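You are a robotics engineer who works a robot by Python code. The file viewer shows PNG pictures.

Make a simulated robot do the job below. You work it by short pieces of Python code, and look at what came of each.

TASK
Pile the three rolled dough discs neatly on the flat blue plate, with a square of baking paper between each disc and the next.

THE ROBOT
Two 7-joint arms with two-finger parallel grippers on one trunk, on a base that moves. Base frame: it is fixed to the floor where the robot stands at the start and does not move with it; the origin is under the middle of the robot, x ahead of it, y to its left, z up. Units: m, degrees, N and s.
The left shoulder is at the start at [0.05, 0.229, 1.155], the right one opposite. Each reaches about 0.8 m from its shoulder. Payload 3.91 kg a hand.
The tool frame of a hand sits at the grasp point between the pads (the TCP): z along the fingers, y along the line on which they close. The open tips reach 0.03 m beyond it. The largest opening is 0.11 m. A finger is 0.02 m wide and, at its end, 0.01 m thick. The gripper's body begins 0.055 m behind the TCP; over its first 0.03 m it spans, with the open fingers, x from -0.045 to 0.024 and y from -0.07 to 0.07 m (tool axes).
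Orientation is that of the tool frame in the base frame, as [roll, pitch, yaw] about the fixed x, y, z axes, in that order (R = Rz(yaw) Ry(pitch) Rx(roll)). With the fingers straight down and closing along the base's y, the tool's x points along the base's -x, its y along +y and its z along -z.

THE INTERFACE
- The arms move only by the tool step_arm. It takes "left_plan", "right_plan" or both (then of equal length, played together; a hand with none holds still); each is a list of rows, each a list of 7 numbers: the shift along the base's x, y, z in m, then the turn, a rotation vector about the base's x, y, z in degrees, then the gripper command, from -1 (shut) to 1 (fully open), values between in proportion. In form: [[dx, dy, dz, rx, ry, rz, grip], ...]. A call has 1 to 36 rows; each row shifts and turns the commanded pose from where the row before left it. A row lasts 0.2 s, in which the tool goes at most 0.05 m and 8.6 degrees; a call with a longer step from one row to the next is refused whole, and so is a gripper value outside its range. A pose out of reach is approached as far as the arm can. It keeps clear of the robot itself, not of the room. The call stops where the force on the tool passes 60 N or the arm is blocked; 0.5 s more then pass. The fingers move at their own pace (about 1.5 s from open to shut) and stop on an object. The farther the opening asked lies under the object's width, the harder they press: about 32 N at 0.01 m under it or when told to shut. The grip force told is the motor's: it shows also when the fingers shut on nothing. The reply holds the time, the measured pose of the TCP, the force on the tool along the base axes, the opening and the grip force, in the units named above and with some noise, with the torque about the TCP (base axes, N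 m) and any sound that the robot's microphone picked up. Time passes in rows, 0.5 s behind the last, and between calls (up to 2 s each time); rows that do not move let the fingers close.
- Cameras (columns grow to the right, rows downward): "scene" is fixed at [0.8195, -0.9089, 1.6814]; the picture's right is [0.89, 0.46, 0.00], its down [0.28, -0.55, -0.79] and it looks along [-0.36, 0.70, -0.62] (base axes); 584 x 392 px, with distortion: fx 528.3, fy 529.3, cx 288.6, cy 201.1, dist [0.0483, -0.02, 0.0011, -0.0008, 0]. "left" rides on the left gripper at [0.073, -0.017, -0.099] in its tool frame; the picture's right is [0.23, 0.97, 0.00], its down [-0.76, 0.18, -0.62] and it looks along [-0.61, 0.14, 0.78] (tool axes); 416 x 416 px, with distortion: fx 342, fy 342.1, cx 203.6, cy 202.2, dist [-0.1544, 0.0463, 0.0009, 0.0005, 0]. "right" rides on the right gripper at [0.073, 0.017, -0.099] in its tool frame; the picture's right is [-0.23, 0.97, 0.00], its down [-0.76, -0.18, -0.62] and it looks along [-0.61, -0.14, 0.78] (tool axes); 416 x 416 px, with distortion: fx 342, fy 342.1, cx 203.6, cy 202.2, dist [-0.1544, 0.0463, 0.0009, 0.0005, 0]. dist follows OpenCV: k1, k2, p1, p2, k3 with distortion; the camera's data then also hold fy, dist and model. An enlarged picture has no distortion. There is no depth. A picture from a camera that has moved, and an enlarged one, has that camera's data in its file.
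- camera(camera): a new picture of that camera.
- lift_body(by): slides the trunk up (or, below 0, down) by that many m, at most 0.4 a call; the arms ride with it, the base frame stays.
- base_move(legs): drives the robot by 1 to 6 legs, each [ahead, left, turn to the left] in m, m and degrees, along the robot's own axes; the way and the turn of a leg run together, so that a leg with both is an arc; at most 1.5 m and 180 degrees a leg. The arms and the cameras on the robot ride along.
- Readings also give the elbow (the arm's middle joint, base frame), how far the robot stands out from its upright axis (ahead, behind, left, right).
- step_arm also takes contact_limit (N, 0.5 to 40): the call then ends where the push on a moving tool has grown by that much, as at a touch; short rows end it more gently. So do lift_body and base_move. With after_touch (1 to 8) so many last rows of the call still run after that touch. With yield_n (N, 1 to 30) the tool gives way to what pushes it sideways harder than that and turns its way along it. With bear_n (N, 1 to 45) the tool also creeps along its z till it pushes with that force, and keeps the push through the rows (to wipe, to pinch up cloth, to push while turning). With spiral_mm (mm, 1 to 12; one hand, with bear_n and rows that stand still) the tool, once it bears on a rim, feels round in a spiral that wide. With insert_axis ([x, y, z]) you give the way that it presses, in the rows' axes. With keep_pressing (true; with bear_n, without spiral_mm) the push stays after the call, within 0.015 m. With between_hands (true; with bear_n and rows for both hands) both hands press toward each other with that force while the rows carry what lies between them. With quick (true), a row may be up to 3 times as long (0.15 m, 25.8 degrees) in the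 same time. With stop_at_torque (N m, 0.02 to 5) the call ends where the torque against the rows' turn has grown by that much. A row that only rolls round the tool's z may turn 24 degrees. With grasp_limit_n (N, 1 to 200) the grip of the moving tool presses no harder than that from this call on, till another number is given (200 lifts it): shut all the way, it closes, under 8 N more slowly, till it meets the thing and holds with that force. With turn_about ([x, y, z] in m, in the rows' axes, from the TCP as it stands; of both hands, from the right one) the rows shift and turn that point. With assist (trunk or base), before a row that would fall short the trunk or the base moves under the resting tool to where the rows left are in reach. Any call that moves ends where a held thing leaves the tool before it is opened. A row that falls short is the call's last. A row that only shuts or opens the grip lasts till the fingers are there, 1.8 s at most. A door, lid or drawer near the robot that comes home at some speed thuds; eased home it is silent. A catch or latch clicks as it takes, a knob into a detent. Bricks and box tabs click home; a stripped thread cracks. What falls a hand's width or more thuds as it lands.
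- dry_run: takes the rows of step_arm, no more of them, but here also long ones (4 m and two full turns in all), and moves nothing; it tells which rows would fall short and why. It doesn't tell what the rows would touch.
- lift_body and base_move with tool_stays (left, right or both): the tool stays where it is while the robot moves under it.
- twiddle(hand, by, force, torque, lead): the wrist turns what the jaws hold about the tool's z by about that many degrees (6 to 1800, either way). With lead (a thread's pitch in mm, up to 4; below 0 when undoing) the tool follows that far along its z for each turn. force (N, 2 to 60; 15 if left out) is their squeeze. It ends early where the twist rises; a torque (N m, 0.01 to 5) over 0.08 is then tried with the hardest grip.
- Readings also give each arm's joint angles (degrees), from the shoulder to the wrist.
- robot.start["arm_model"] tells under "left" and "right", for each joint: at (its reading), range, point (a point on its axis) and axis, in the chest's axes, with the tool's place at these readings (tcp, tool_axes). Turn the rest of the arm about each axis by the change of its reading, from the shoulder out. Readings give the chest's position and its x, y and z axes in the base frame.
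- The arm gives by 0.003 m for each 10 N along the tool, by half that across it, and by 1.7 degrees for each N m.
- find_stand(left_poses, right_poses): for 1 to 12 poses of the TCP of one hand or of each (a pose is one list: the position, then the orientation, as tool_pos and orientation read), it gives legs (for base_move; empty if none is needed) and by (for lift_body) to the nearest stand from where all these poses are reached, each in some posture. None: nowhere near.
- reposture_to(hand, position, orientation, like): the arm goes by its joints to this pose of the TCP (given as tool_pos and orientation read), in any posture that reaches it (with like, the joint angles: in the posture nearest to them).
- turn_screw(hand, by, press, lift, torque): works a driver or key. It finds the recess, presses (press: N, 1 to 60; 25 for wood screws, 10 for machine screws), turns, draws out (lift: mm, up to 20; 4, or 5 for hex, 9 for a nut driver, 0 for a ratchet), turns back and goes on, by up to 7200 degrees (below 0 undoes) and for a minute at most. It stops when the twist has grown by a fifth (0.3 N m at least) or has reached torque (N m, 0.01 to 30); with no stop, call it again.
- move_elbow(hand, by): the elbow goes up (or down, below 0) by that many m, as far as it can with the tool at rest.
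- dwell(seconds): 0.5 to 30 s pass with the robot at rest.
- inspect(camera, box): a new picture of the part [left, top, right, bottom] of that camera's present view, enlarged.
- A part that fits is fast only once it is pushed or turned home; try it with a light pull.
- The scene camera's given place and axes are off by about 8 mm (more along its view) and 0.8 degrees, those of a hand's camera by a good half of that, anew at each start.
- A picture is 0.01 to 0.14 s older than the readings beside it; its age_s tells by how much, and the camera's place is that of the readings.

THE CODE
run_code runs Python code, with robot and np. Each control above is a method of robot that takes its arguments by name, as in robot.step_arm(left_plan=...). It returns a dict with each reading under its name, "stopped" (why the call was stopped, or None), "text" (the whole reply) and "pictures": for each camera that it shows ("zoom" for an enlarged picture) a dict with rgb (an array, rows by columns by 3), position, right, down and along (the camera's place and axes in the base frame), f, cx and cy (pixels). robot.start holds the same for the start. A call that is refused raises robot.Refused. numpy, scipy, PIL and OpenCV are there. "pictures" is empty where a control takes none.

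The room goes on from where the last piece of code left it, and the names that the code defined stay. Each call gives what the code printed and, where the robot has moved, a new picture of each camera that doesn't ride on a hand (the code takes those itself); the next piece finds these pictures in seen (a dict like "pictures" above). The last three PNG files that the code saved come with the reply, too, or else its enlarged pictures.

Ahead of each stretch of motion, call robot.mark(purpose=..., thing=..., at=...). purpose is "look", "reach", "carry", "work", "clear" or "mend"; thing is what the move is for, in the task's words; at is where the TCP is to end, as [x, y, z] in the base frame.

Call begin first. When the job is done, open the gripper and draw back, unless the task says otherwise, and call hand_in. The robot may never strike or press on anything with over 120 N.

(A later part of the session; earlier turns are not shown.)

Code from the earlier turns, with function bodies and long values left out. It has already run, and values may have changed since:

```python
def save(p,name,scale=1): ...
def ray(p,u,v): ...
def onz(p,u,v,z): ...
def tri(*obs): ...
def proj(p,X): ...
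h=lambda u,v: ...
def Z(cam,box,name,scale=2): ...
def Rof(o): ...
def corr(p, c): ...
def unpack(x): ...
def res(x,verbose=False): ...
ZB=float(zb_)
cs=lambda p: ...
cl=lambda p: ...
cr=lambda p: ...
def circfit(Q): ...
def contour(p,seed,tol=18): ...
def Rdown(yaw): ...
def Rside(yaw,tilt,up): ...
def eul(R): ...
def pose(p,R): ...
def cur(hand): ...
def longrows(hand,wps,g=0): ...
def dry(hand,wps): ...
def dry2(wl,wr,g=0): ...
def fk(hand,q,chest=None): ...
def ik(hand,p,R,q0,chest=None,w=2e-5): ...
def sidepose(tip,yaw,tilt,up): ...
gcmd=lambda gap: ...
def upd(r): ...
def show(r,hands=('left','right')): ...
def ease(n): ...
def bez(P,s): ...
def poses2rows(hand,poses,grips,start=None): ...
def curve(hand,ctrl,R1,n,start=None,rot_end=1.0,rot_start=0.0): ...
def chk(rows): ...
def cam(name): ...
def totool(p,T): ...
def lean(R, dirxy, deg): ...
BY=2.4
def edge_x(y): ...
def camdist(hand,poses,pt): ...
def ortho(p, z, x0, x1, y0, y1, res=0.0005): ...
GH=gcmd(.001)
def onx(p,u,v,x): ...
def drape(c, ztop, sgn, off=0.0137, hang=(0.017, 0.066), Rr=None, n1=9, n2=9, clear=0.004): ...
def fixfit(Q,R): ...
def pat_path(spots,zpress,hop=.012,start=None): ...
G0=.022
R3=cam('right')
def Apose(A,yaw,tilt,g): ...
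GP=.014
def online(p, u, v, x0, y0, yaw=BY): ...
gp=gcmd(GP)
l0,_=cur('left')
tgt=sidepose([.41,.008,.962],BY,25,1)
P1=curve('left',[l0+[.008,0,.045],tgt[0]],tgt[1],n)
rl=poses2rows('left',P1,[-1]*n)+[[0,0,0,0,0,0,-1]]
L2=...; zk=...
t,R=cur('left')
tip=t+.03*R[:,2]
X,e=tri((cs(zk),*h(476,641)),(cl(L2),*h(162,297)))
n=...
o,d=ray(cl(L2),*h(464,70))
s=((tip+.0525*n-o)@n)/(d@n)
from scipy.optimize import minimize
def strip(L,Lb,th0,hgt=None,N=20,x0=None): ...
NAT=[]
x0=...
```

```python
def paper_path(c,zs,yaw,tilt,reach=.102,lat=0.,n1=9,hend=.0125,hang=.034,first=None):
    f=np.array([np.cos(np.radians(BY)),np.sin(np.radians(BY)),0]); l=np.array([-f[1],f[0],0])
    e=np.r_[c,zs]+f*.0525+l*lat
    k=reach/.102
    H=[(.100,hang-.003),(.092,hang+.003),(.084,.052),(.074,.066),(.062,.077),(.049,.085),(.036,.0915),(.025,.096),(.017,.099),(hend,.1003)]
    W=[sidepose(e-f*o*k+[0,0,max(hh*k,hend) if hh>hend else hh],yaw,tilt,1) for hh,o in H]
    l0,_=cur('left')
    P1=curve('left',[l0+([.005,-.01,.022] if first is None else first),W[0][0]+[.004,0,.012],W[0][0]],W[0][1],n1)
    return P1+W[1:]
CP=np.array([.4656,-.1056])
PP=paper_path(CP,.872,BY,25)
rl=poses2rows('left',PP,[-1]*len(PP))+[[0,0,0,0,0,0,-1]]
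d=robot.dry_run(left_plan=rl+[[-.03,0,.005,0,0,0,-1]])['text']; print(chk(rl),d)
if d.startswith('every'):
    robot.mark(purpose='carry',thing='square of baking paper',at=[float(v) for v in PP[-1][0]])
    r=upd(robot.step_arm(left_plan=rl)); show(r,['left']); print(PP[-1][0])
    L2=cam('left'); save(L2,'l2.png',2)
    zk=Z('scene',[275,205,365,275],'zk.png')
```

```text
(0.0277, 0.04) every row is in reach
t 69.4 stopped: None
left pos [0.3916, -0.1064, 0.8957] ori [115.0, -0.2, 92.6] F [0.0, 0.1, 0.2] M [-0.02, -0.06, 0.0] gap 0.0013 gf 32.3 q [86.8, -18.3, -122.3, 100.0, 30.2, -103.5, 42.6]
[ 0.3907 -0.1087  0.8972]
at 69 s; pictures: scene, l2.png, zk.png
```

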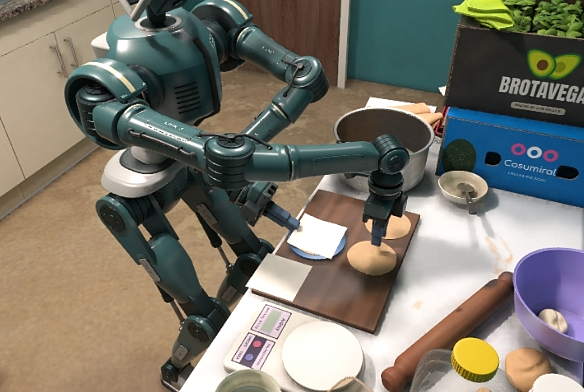

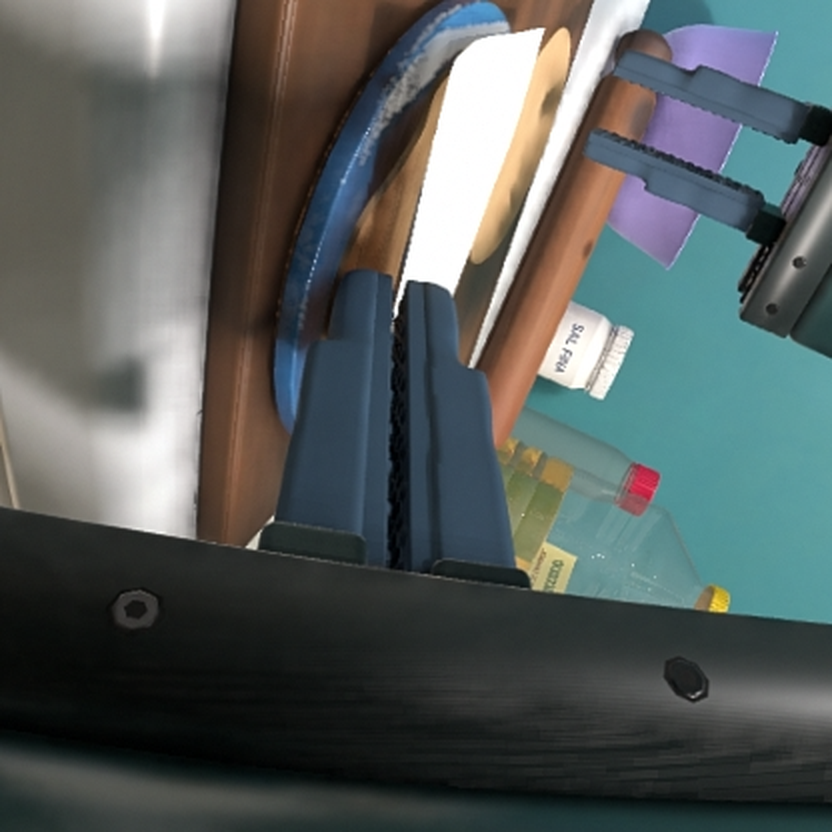

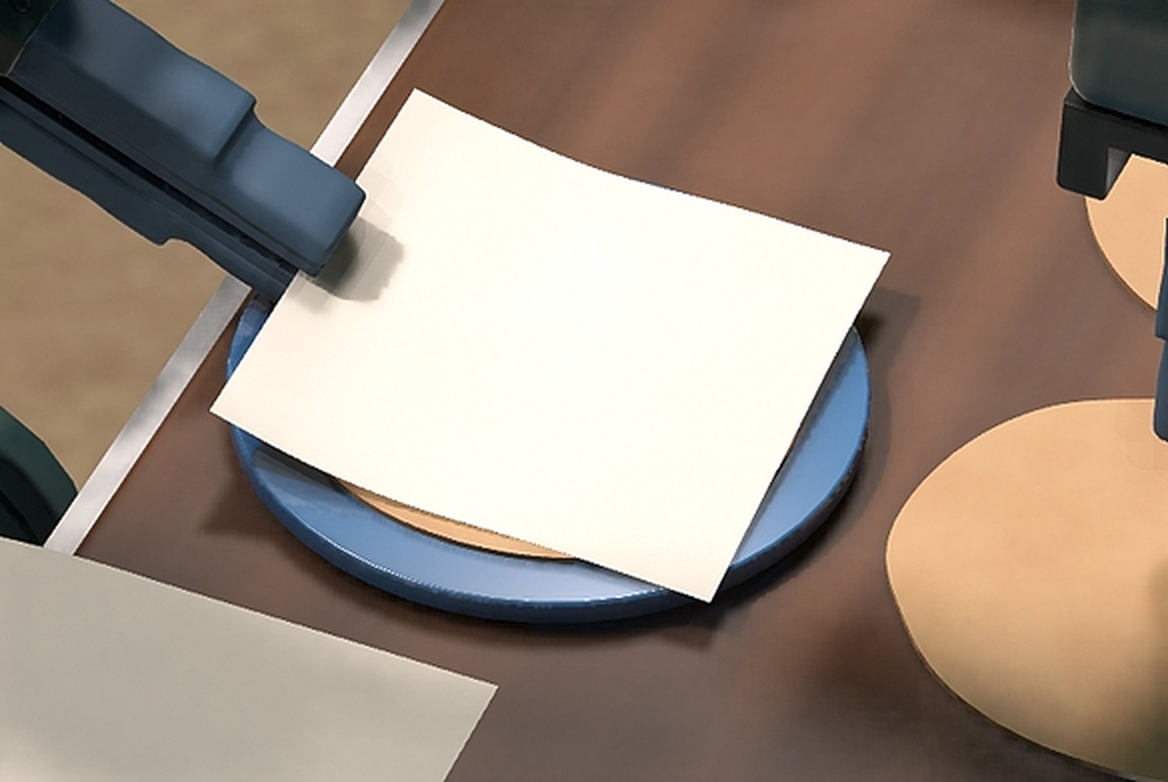

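```python
print('far left',tri((cs(zk),*h(890,253)),(cl(L2),*h(543,28))))
for z in (.872,.874,.876): print(z,'far',onz(cs(zk),*h(890,253),z),onz(cs(zk),*h(710,602),z))
for z in (.882,.884,.886): print(z,'near',onz(cs(zk),*h(415,88),z),onz(cs(zk),*h(210,411),z))
print('near left',tri((cs(zk),*h(415,88)),(cl(L2),*h(455,60))))
print('dough',[onz(cs(zk),*h(*q),.872) for q in [(400,522),(480,548),(560,557)]],'paper edge',[onz(cs(zk),*h(*q),.874) for q in [(400,502),(480,527),(560,552)]])
```

```text
far left (array([ 0.5146, -0.0463,  0.8734]), [0.0011, 0.0011])
0.872 far [ 0.514  -0.0432  0.872 ] [ 0.5204 -0.1512  0.872 ]
0.874 far [ 0.5148 -0.0453  0.874 ] [ 0.5212 -0.1531  0.874 ]
0.876 far [ 0.5155 -0.0475  0.876 ] [ 0.5219 -0.155   0.876 ]
0.882 near [ 0.4102 -0.0484  0.882 ] [ 0.4162 -0.1545  0.882 ]
0.884 near [ 0.4112 -0.0506  0.884 ] [ 0.4172 -0.1564  0.884 ]
0.886 near [ 0.4122 -0.0528  0.886 ] [ 0.4182 -0.1583  0.886 ]
near left (array([ 0.411 , -0.0505,  0.8836]), [0.0002, 0.0002])
dough [array([ 0.4583, -0.157 ,  0.872 ]), array([ 0.4751, -0.1569,  0.872 ]), array([ 0.4899, -0.1524,  0.872 ])] paper edge [array([ 0.4568, -0.1539,  0.874 ]), array([ 0.4736, -0.1535,  0.874 ]), array([ 0.4902, -0.1531,  0.874 ])]
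at 69 s; pictures: none, as the robot has not moved
```

```python
g9=gcmd(.009)
rl=[[0,-.002,.0015,0,0,0,-1],[0,-.002,.0015,0,0,0,-1],[0,0,.001,0,0,0,-1],[0,0,0,0,0,0,g9],[-.006,0,0,0,0,0,g9],[-.012,0,0,0,0,0,g9],[-.014,-.003,0,0,0,0,gp],[-.010,-.006,0,0,0,0,gp]]
t,_=cur('left')
print(robot.dry_run(left_plan=rl)['text'])
robot.mark(purpose='clear',thing='square of baking paper',at=[float(v) for v in t+np.array(rl)[:,:3].sum(0)])
r=upd(robot.step_arm(left_plan=rl)); show(r,['left'])
L2=cam('left'); save(L2,'l2.png',2)
zk=Z('scene',[275,205,365,275],'zk.png')
```

```text
every row is in reach
t 71.5 stopped: None
left pos [0.3498, -0.1203, 0.8995] ori [115.0, -0.1, 92.6] F [0.5, 0.3, 0.8] M [0.01, -0.02, -0.01] gap 0.0138 gf 0.2 q [84.5, -22.8, -120.6, 101.4, 31.5, -110.2, 43.9]
at 72 s; pictures: scene, l2.png, zk.png
```

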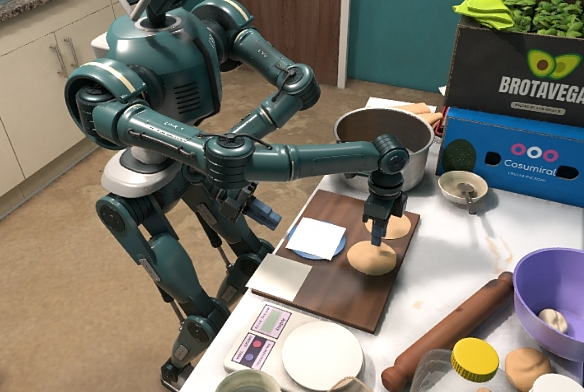

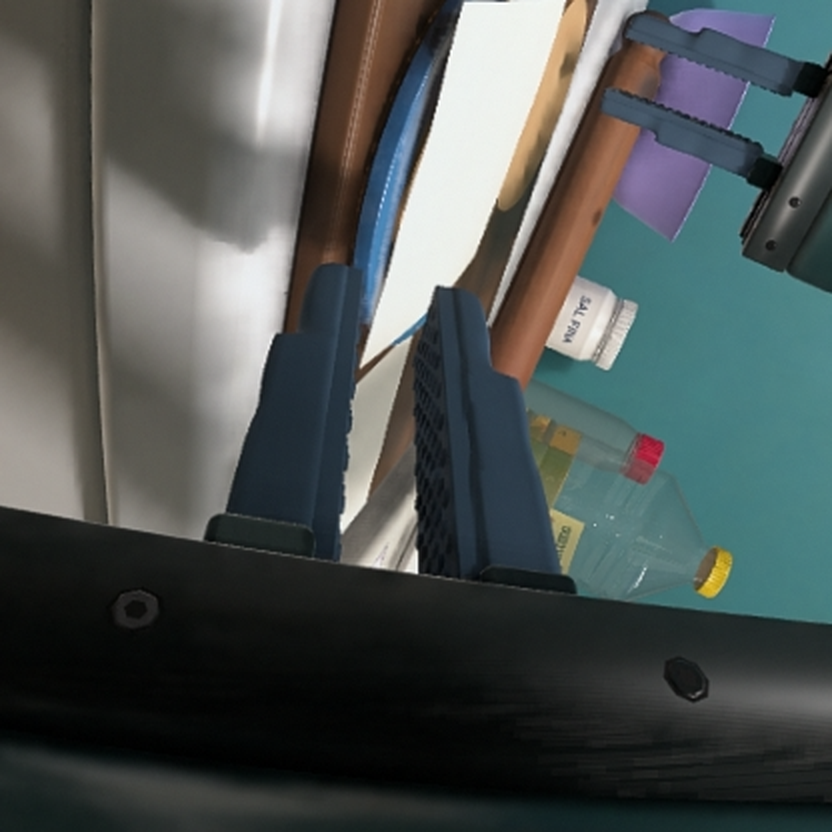

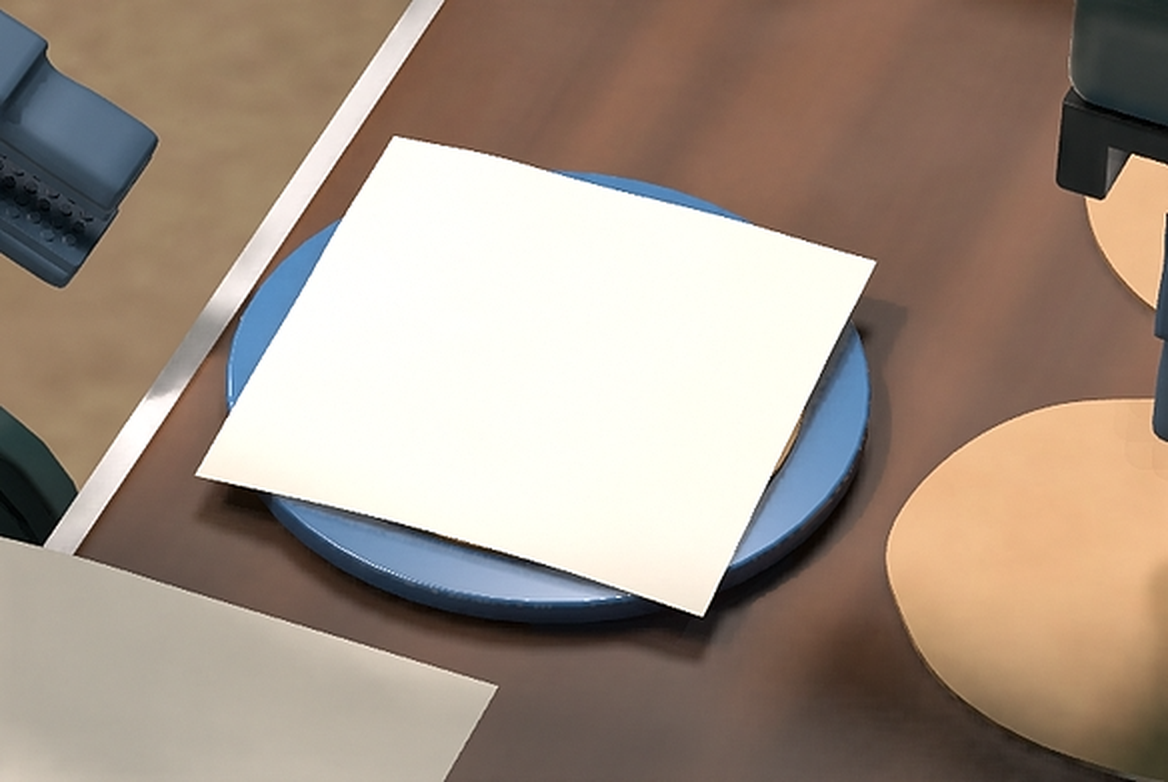

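```python
Q=np.array([onz(cs(zk),*h(*q),z) for q,z in [((394,136),.875),((876,262),.874),((705,617),.872),((195,475),.872)]]); print(Q,Q.mean(0))
P2E=np.array([.3883,-.2382])
for yaw in (2.4,-5,-10,-15,-20):
    for tilt in (10,15):
        print(yaw,tilt,dry('left',[Apose([P2E[0]-.010,P2E[1],.858],yaw,tilt,GP),Apose([P2E[0]+.005,P2E[1],.860],yaw,tilt,GP)])[:150])
for tilt in (8,15):
  lp=[pose(*Apose([P2E[0]-.010,P2E[1],.858],BY,tilt,GP)),pose(*Apose([P2E[0]+.008,P2E[1],.860],BY,tilt,GP)),pose(*sidepose([.487,-.106,.975],BY,25,1)),pose(*sidepose([.417,-.106,.888],BY,25,1)),pose(*sidepose([.38,-.106,.888],BY,25,1))]
  for nm,rp in (('d2+',[pose([.594,-.068,.893],Rdown(0))]),('d2-',[pose([.594,-.135,.893],Rdown(0))]),('d1-',[pose([.59,-.015,.893],Rdown(0))])):
    r=robot.find_stand(left_poses=lp,right_poses=rp); print(tilt,nm,r['text'][:200])
```

```text
[[ 0.4093 -0.0567  0.875 ]
 [ 0.5133 -0.0491  0.874 ]
 [ 0.5212 -0.1553  0.872 ]
 [ 0.4168 -0.1625  0.872 ]] [ 0.4651 -0.1059  0.8732]
2.4 10 left hand would fall short: row 1, 2 (row 1: the arm would meet the robot's body; short by 0.077 m and 9.0 degrees; no clear posture reaches the last 
2.4 15 left hand would fall short: row 1, 2 (row 1: the arm would meet the robot's body; short by 0.074 m and 6.0 degrees; no clear posture reaches the last 
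-5 10 left hand would fall short: row 1, 2 (row 1: the arm would meet the robot's body; short by 0.065 m and 10.0 degrees; no clear posture reaches the last
-5 15 left hand would fall short: row 1, 2 (row 1: the arm would meet the robot's body; short by 0.061 m and 6.0 degrees; no clear posture reaches the last 
-10 10 left hand would fall short: row 1, 2 (row 1: the arm would meet the robot's body; short by 0.054 m and 9.0 degrees; no clear posture reaches the last 
-10 15 left hand would fall short: row 1, 2 (row 1: the arm would meet the robot's body; short by 0.047 m and 6.0 degrees; no clear posture reaches the last 
-15 10 left hand would fall short: row 1 (row 1: the arm would meet the robot's body; short by 0.039 m and 7.0 degrees; another posture of the arm reaches th
-15 15 left hand would fall short: row 1 (row 1: the arm would meet the robot's body; short by 0.031 m and 5.0 degrees; another posture of the arm reaches th
-20 10 left hand would fall short: row 1 (row 1: the arm would meet the robot's body; short by 0.012 m and 3.0 degrees; another posture of the arm reaches th
-20 15 every row is in reach
8 d2+ legs: [[0.075, -0.375, 0.0], [0.0, 0.0, 60.0]]
by: 0.0
8 d2- legs: [[0.0, -0.375, 0.0], [0.0, 0.0, 60.0]]
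by: 0.0
8 d1- legs: [[0.075, -0.375, 0.0], [0.0, 0.0, 60.0]]
by: 0.0
15 d2+ legs: [[0.075, -0.375, 0.0], [0.0, 0.0, 60.0]]
by: 0.0
15 d2- legs: [[0.0, -0.375, 0.0], [0.0, 0.0, 60.0]]
by: 0.0
15 d1- legs: [[0.075, -0.375, 0.0], [0.0, 0.0, 60.0]]
by: 0.0
at 72 s; pictures: scene
```

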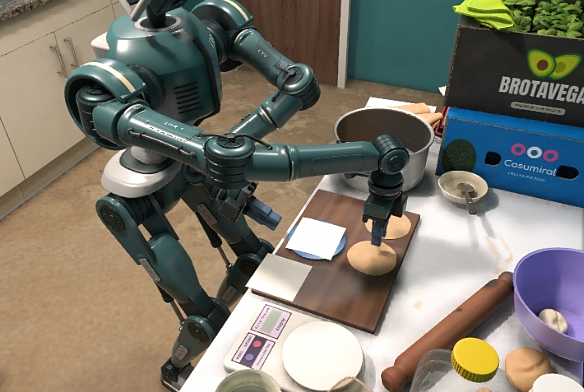

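```python
import itertools
for dx,dy,dz in itertools.product((0,-.03),(-.09,-.13,-.17),(0,-.07,.07)):
    s=-np.array([dx,dy,dz]); out=[]
    for tilt in (8,15):
        a=Apose(np.array([P2E[0]-.010,P2E[1],.858])+s,BY,tilt,GP); b=Apose(np.array([P2E[0]+.005,P2E[1],.860])+s,BY,tilt,GP)
        out.append(dry('left',[a,b]).startswith('every'))
    o2=[dry('right',[(np.array(p)+s,Rdown(yw))]).startswith('every') for p,yw in (([.594,-.135,.893],0),([.570,-.125,.893],-45))]
    print(dx,dy,dz,out,o2)
print('disc1 now',dry('right',[([.59,-.015,.93],Rdown(0)),([.59,-.015,.893],Rdown(0)),([.58,-.015,.99],Rdown(0)),([.466,-.07,.985],Rdown(0)),([.466,-.14,.905],Rdown(0))]))
```

```text
0 -0.09 0 [False, True] [True, True]
0 -0.09 -0.07 [False, False] [True, True]
0 -0.09 0.07 [False, False] [True, True]
0 -0.13 0 [False, True] [True, True]
0 -0.13 -0.07 [False, False] [True, True]
0 -0.13 0.07 [True, True] [True, True]
0 -0.17 0 [False, True] [True, True]
0 -0.17 -0.07 [False, True] [True, True]
0 -0.17 0.07 [False, True] [False, True]
-0.03 -0.09 0 [True, True] [True, True]
-0.03 -0.09 -0.07 [False, True] [True, True]
-0.03 -0.09 0.07 [False, False] [False, True]
-0.03 -0.13 0 [True, True] [False, True]
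-0.03 -0.13 -0.07 [False, True] [False, True]
-0.03 -0.13 0.07 [True, True] [False, False]
-0.03 -0.17 0 [True, True] [False, False]
-0.03 -0.17 -0.07 [True, True] [False, False]
-0.03 -0.17 0.07 [True, True] [False, False]
disc1 now every row is in reach
at 72 s; pictures: scene
```

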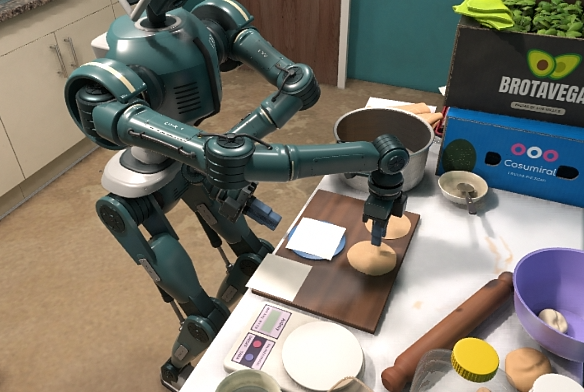

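```python
Q=np.array([onz(cr(R3),*h(*q),ZB+.002) for q in [(578,0),(552,90),(546,170),(570,250),(630,302),(700,318),(780,310),(828,292)]]); print(Q[:,:2],fixfit(Q,.0527)[0])
ye=np.interp(.590,Q[:5,0],Q[:5,1]); print('edge y',ye)
pR=np.array([.590,ye+.0085+G0/2,ZB+.03+.003])
t,_=cur('right'); n=7
P1=curve('right',[[.591,pR[1],t[2]+.002],pR+[0,0,.012],pR],Rdown(0),n)
rr=poses2rows('right',P1,[gcmd(G0)]*n)
robot.mark(purpose='reach',thing='rolled dough disc',at=[float(v) for v in pR])
r=upd(robot.step_arm(right_plan=rr)); show(r,['right']); print(pR)
R2=cam('right'); save(R2,'r2.png',2)
```

```text
[[ 0.5558 -0.023 ]
 [ 0.5726 -0.0305]
 [ 0.5899 -0.034 ]
 [ 0.6111 -0.0307]
 [ 0.629  -0.0169]
 [ 0.638   0.0015]
 [ 0.6401  0.0234]
 [ 0.6372  0.0362]] [0.5884 0.0182]
edge y -0.034032450858045286
t 73.3 stopped: None
right pos [0.5915, -0.0152, 0.8966] ori [179.8, -0.3, -179.9] F [-0.8, 0.6, 0.0] M [-0.01, 0.0, -0.01] gap 0.0219 gf 0.1 q [84.2, -1.8, -94.2, 39.9, -90.2, 83.1, -138.3]
[ 0.59   -0.0145  0.8955]
at 73 s; pictures: scene, r2.png
```

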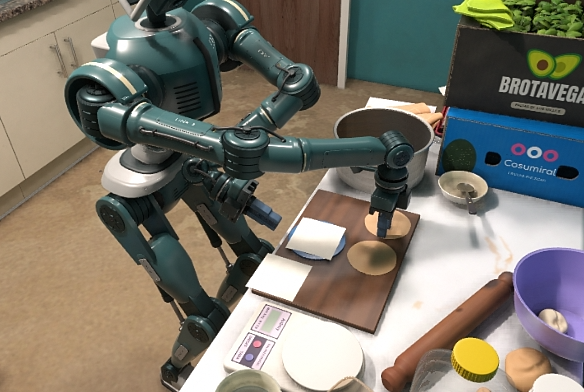

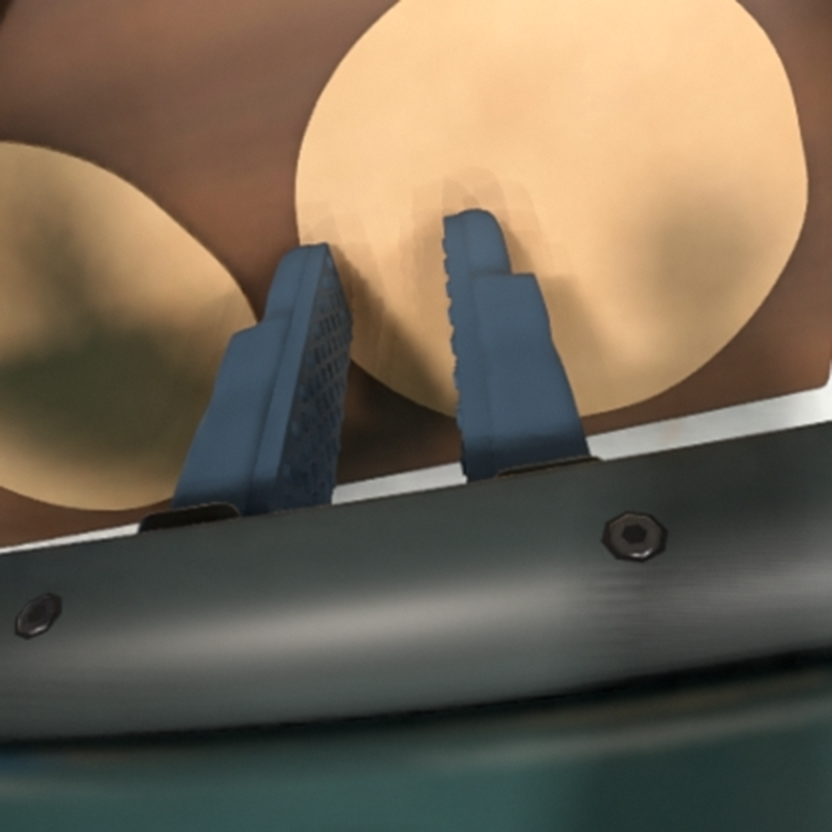

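```python
Q=np.array([onz(cr(R2),*h(*q),ZB+.002) for q in [(395,0),(320,90),(295,190),(352,362),(400,395),(458,415),(585,416),(700,368),(775,280),(808,185),(790,85),(738,0)]]); print(Q[:,:2],circfit(Q)[:2]); D1=circfit(Q)[0]
g0=gcmd(G0)
t,_=cur('right')
robot.mark(purpose='work',thing='rolled dough disc',at=[float(t[0]),float(t[1]),.893])
rr=[[-.0015,.001,-.002,0,0,0,g0]]+[[0,0,0,0,0,0,g0]]*4+[[0,0,0,0,0,0,GH]]
r=upd(robot.step_arm(right_plan=rr,bear_n=5)); show(r,['right'])
R2=cam('right'); save(R2,'r2.png',2)
zk=Z('scene',[345,195,425,255],'zk.png')
```

```text
[[ 0.5405 -0.002 ]
 [ 0.5521 -0.0185]
 [ 0.5691 -0.0287]
 [ 0.6109 -0.0289]
 [ 0.6225 -0.0204]
 [ 0.6316 -0.0082]
 [ 0.6389  0.0221]
 [ 0.6303  0.05  ]
 [ 0.6097  0.0661]
 [ 0.5887  0.0713]
 [ 0.568   0.0659]
 [ 0.5517  0.0557]] (array([0.5881, 0.0188]), np.float64(0.05183704179878888))
t 79.4 stopped: None
right pos [0.5899, -0.0134, 0.8937] ori [179.9, -0.1, -179.8] F [-1.3, -0.6, 3.8] M [-0.06, 0.04, -0.01] gap 0.0 gf 1.6 q [84.1, -1.7, -94.4, 40.4, -90.5, 82.6, -137.9]
at 79 s; pictures: scene, r2.png, zk.png
```

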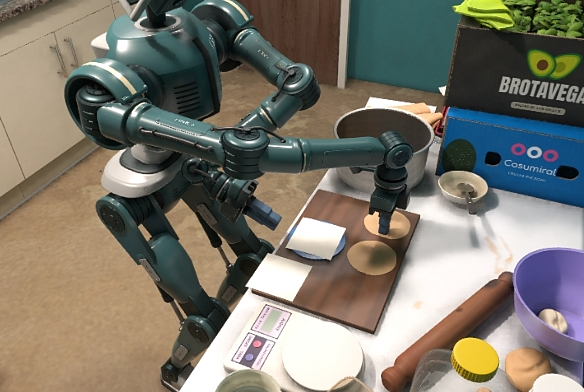

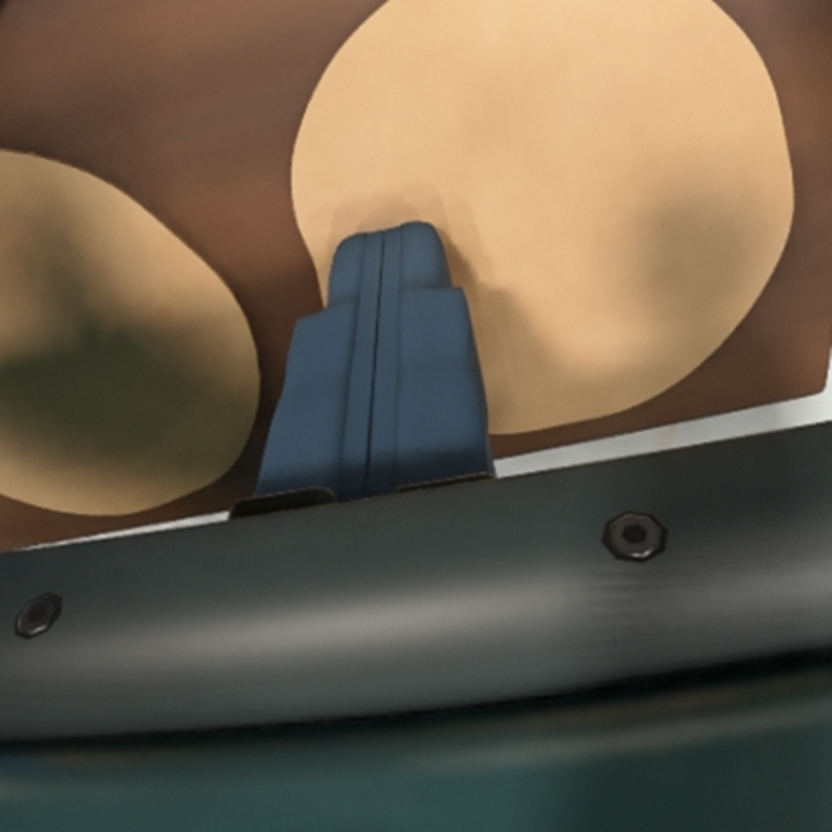

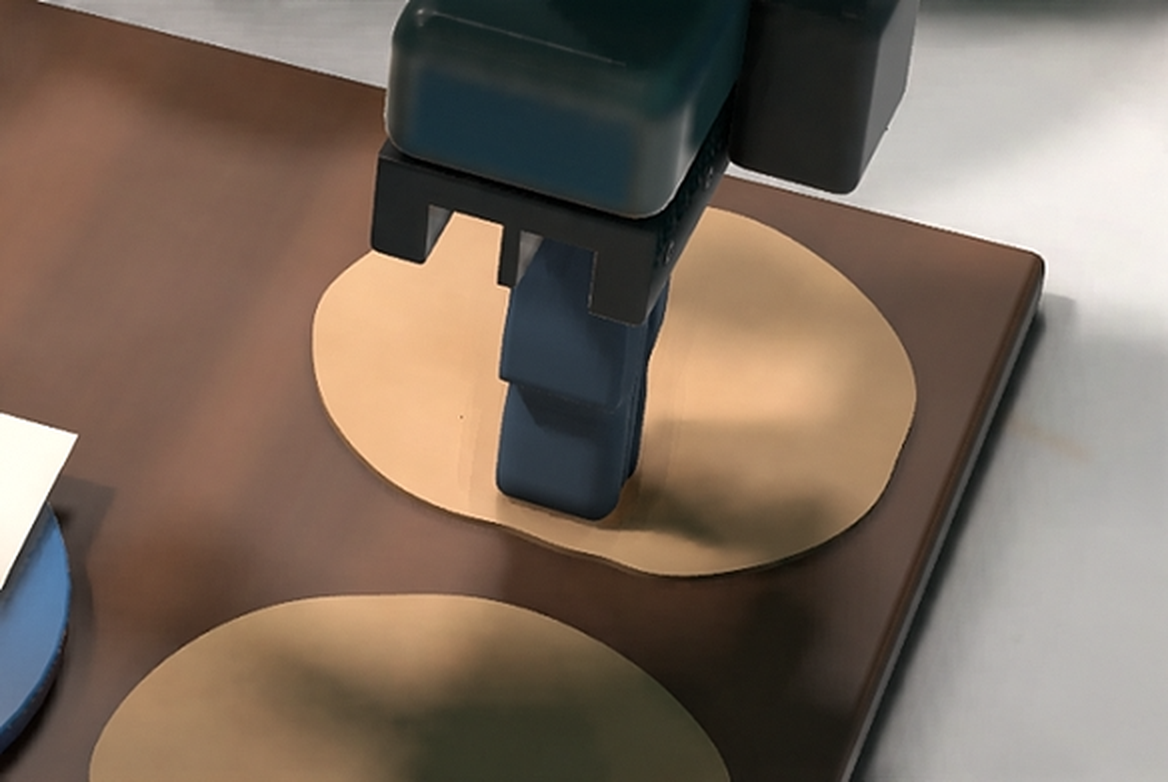

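```python
G0=.032; g0=gcmd(G0)
t,_=cur('right')
robot.mark(purpose='mend',thing='rolled dough disc',at=[.589,-.0105,.893])
rr=[[0,0,.005,0,0,0,GH],[0,.001,.003,0,0,0,GH],[-.001,.002,0,0,0,0,g0],[0,0,0,0,0,0,g0]]
r=upd(robot.step_arm(right_plan=rr)); show(r,['right'])
R2=cam('right'); save(R2,'r2.png',2)
zk=Z('scene',[345,195,425,255],'zk.png')
```

```text
t 80.5 stopped: None
right pos [0.589, -0.0109, 0.9005] ori [180.0, -0.1, -179.7] F [0.1, 0.3, 1.0] M [0.01, 0.01, 0.01] gap 0.0317 gf 0.0 q [84.7, -1.6, -94.2, 41.2, -90.3, 83.2, -137.3]
at 80 s; pictures: scene, r2.png, zk.png
```

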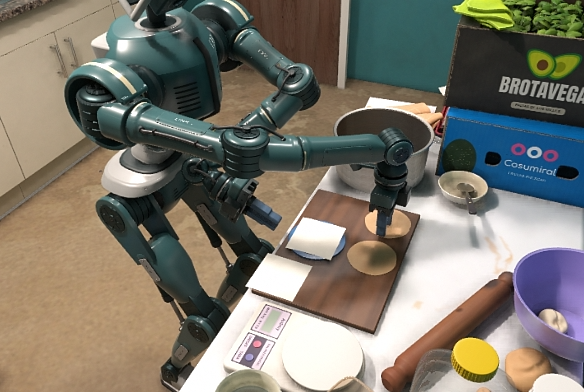

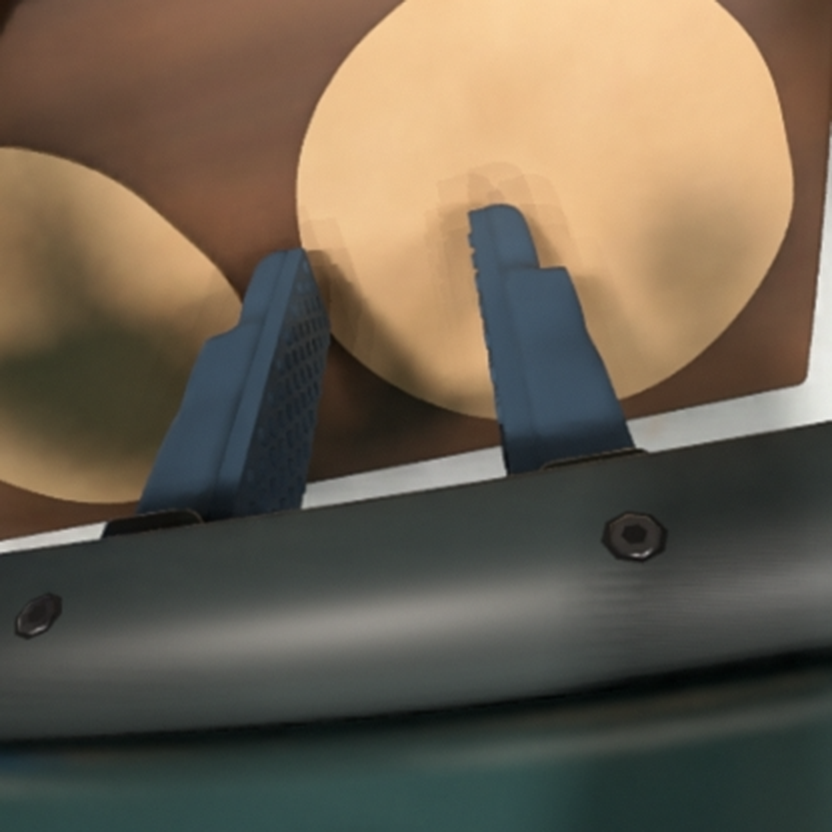

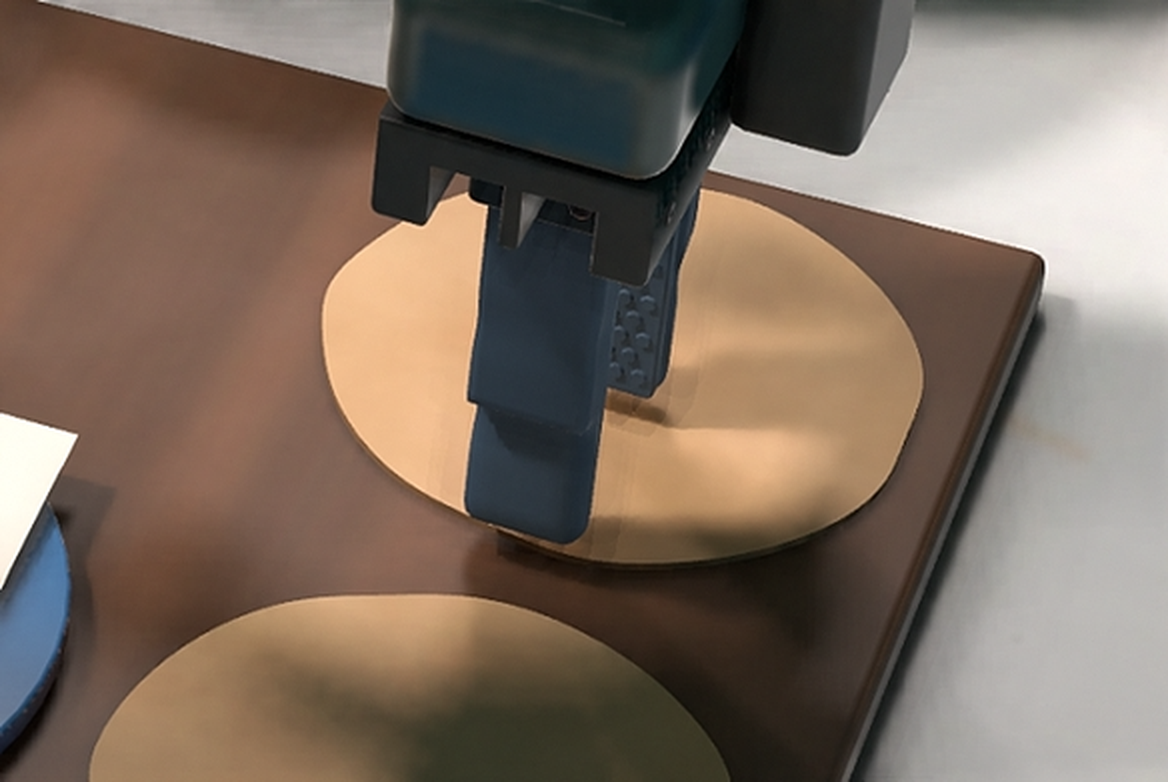

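```python
Q=np.array([onz(cr(R2),*h(*q),ZB+.002) for q in [(402,0),(325,90),(296,190),(302,248),(333,338),(400,390),(495,418),(622,400),(700,352),(770,270),(794,185),(775,85),(720,0)]]); print(Q[:,:2],circfit(Q)[:2]); D1=circfit(Q)[0]
ye=D1[1]-circfit(Q)[1]-.0003
t,_=cur('right'); tgt=np.array([D1[0],ye+.0085+G0/2]); print(ye,tgt,t)
robot.mark(purpose='work',thing='rolled dough disc',at=[float(tgt[0]),float(tgt[1]),.893])
dxy=tgt-t[:2]
rr=[[float(dxy[0]),float(dxy[1]),-.003,0,0,0,g0],[0,0,-.003,0,0,0,g0]]+[[0,0,0,0,0,0,g0]]*4+[[0,0,0,0,0,0,GH]]
r=upd(robot.step_arm(right_plan=rr,bear_n=5.5)); show(r,['right'])
R2=cam('right'); save(R2,'r2.png',2)
zk=Z('scene',[345,195,425,255],'zk.png')
```

```text
[[ 0.5401  0.0017]
 [ 0.5519 -0.0156]
 [ 0.5694 -0.0268]
 [ 0.5819 -0.0295]
 [ 0.6051 -0.0295]
 [ 0.6231 -0.018 ]
 [ 0.637   0.0032]
 [ 0.6383  0.035 ]
 [ 0.6277  0.0542]
 [ 0.6083  0.0695]
 [ 0.5888  0.0731]
 [ 0.5675  0.0676]
 [ 0.5506  0.0567]] (array([0.5886, 0.0209]), np.float64(0.05185339564758889))
-0.031208755875208244 [ 0.5886 -0.0067] [ 0.589  -0.0109  0.9005]
t 86.8 stopped: None
right pos [0.5893, -0.0063, 0.894] ori [180.0, -0.1, -179.7] F [-0.4, 0.9, 6.8] M [0.05, 0.0, 0.04] gap 0.0052 gf 4.2 q [84.0, -3.1, -94.4, 38.9, -90.5, 82.9, -138.0]
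at 87 s; pictures: scene, r2.png, zk.png
```

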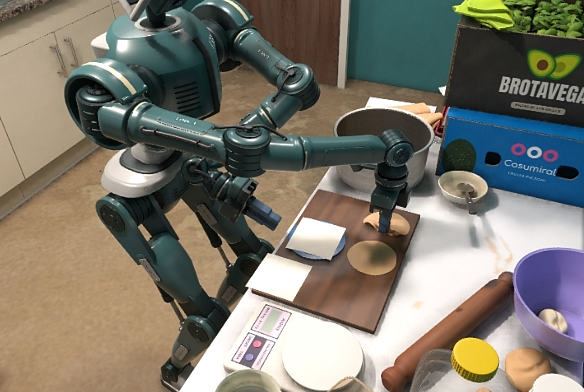

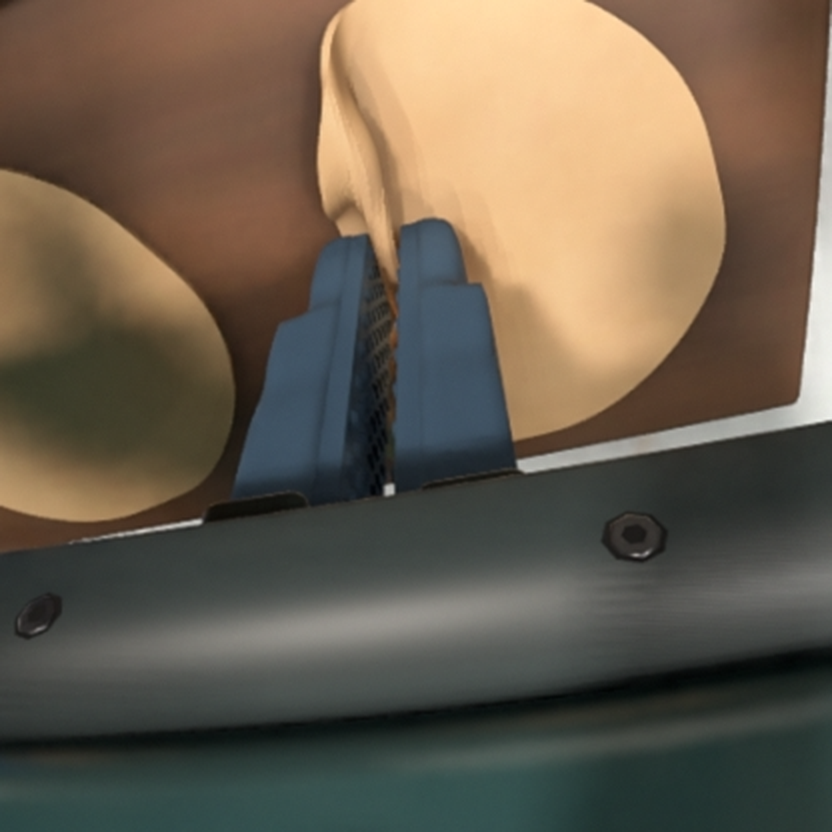

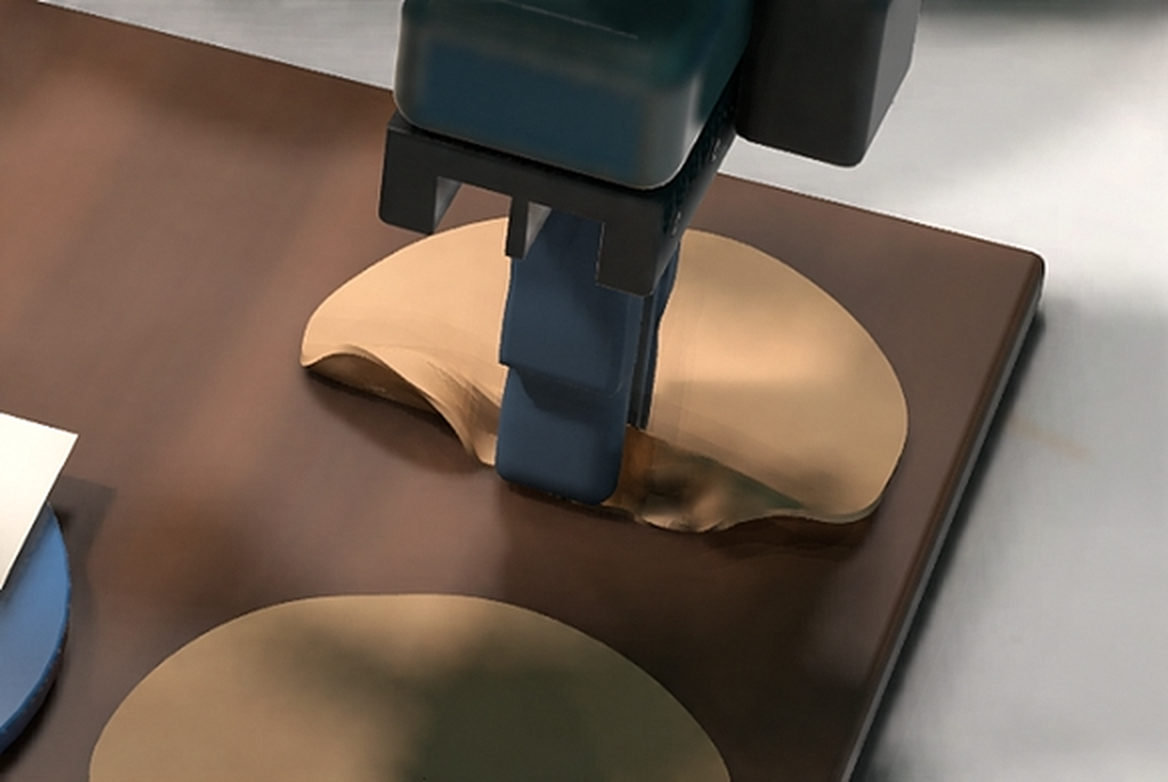

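```python
t,_=cur('right')
Q0=np.array([onz(cr(R2),*h(*q),ZB+.002) for q in [(585,0),(660,55),(705,130),(725,235),(690,325),(610,405),(515,440)]]); cc,e=fixfit(Q0,.0522); print('centre when pinched',cc-t[:2],e, Q0[:,1].max()-t[1]); OFF2=cc-t[:2]
pR=np.array([.535,-.03,ZB+.03+.095])
n=9
rr=[[0,0,0,0,0,0,GH]]+poses2rows('right',curve('right',[t+[0,0,.08],pR],Rdown(0),n),[GH]*n)
print(robot.dry_run(right_plan=rr)['text'])
robot.mark(purpose='carry',thing='rolled dough disc',at=[.4655,-.12,.906])
r=upd(robot.step_arm(right_plan=rr)); show(r,['right'])
R2=cam('right'); save(R2,'r2.png',2); L2=cam('left'); save(L2,'l2.png',2)
zk=Z('scene',[305,175,415,265],'zk.png')
```

```text
centre when pinched [0.0002 0.0137] [-0.0001 -0.0004 -0.0009  0.0008  0.0004  0.0002 -0.0012] 0.06647510977680882
every row is in reach
t 89.2 stopped: None
right pos [0.535, -0.0317, 0.9868] ori [-180.0, 0.0, 179.9] F [-0.2, 0.3, -0.3] M [0.05, 0.0, 0.02] gap 0.0035 gf 31.9 q [93.1, 12.1, -91.0, 69.7, -87.0, 90.9, -122.3]
at 90 s; pictures: scene, r2.png, l2.png, zk.png
```

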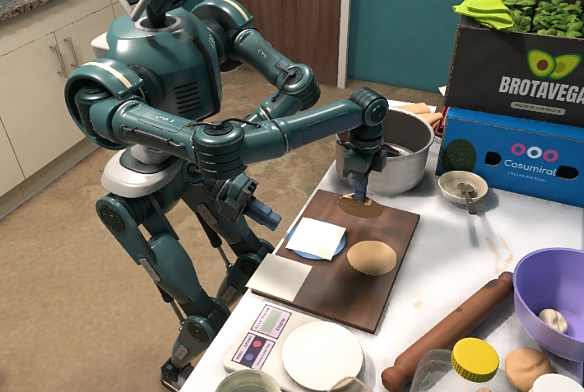

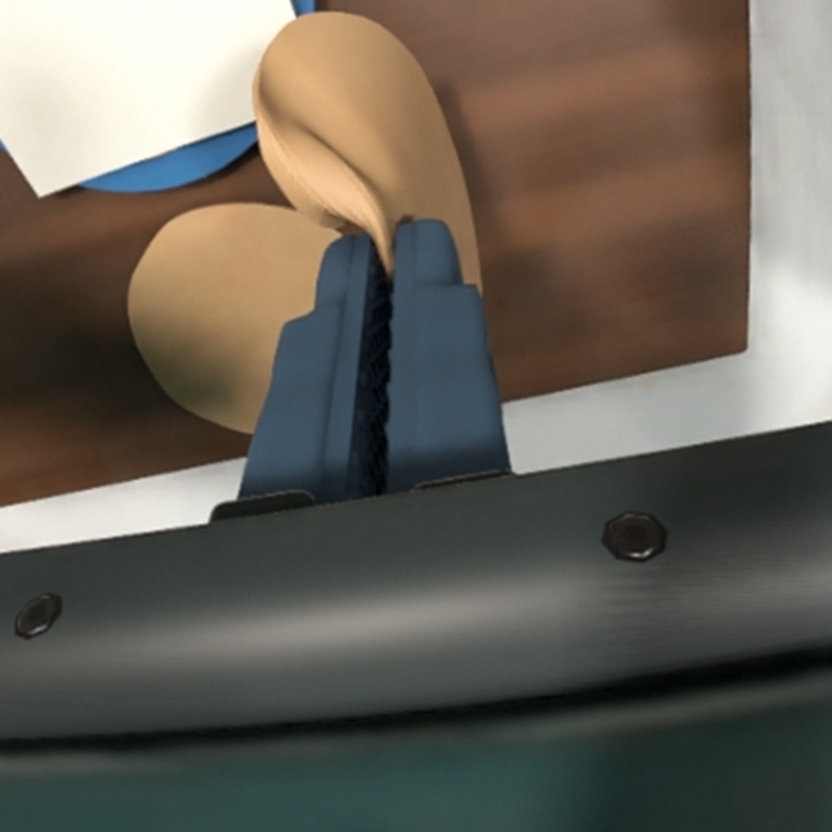

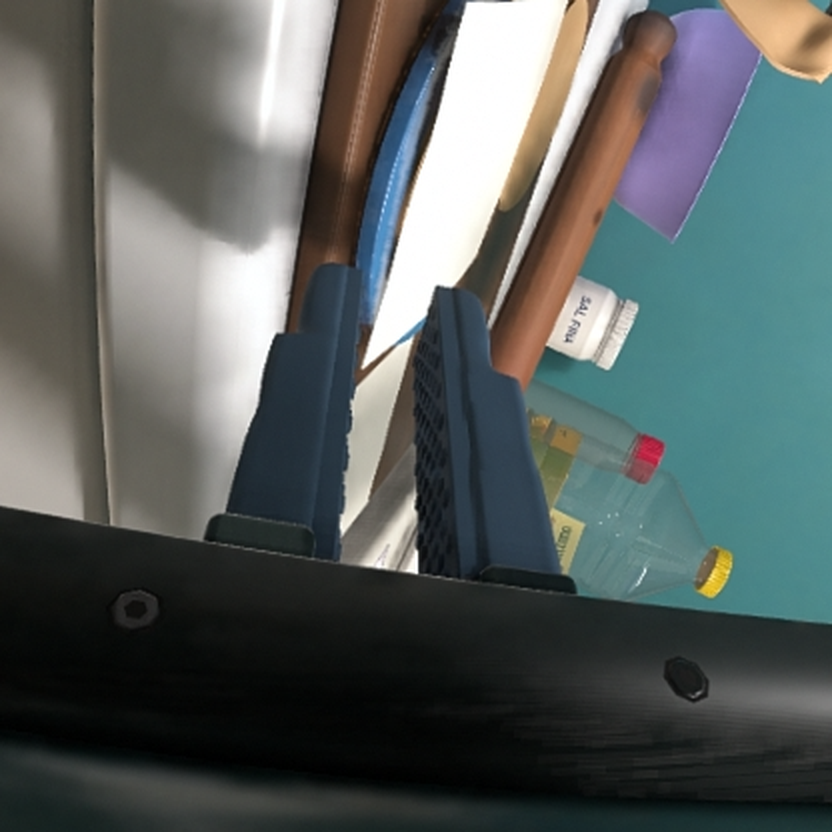

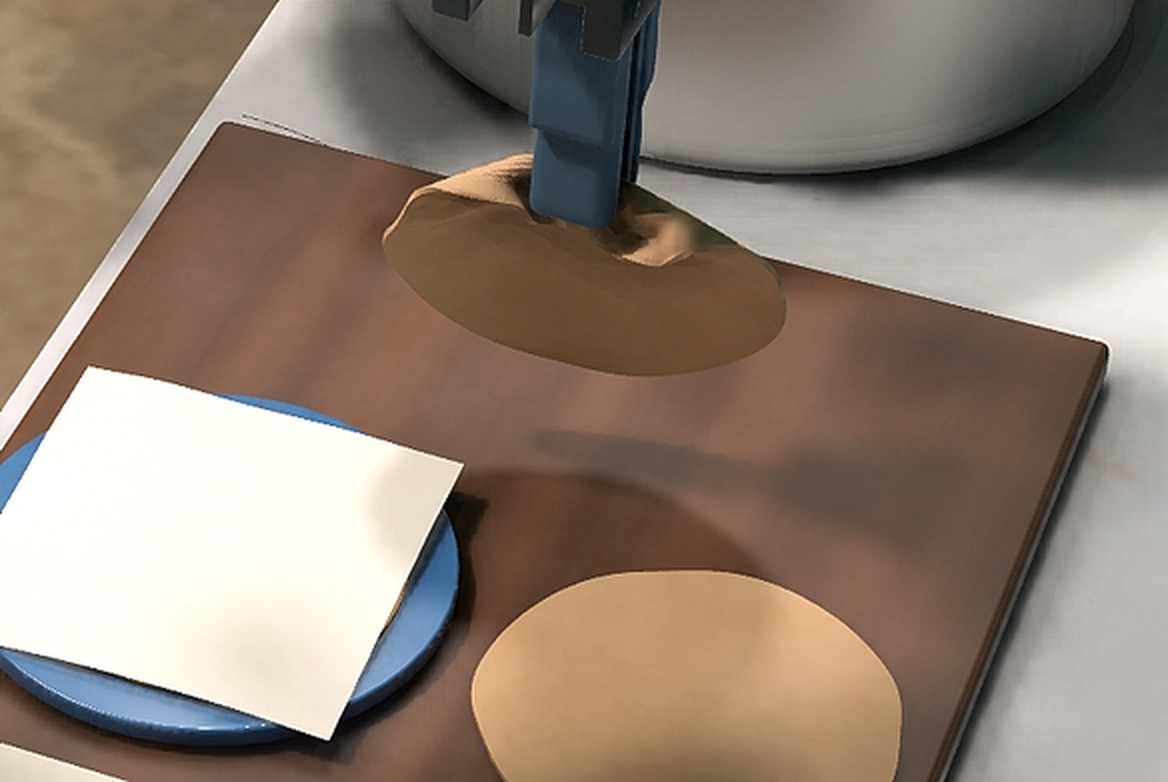

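```python
t,_=cur('right'); tip=t-[0,0,.03]
for q in [(500,348),(520,355),(540,360),(560,364),(580,369),(600,372),(620,375)]: 
    X=onx(cs(zk),*h(*q),t[0])-tip; print('scene',q,X,round(np.linalg.norm(X),4))
zm=Z('scene',[335,185,385,220],'zm.png'); zn=Z('right',[115,20,255,160],'zn.png')
```

```text
scene (500, 348) [ 0.     -0.0595 -0.0038] 0.0596
scene (520, 355) [ 0.     -0.044  -0.0177] 0.0474
scene (540, 360) [ 0.     -0.028  -0.0314] 0.0421
scene (560, 364) [ 0.     -0.0115 -0.0452] 0.0466
scene (580, 369) [ 0.      0.0056 -0.0598] 0.0601
scene (600, 372) [ 0.      0.0231 -0.0742] 0.0778
scene (620, 375) [ 0.      0.0414 -0.0891] 0.0983
at 90 s; pictures: zm.png, zn.png
```

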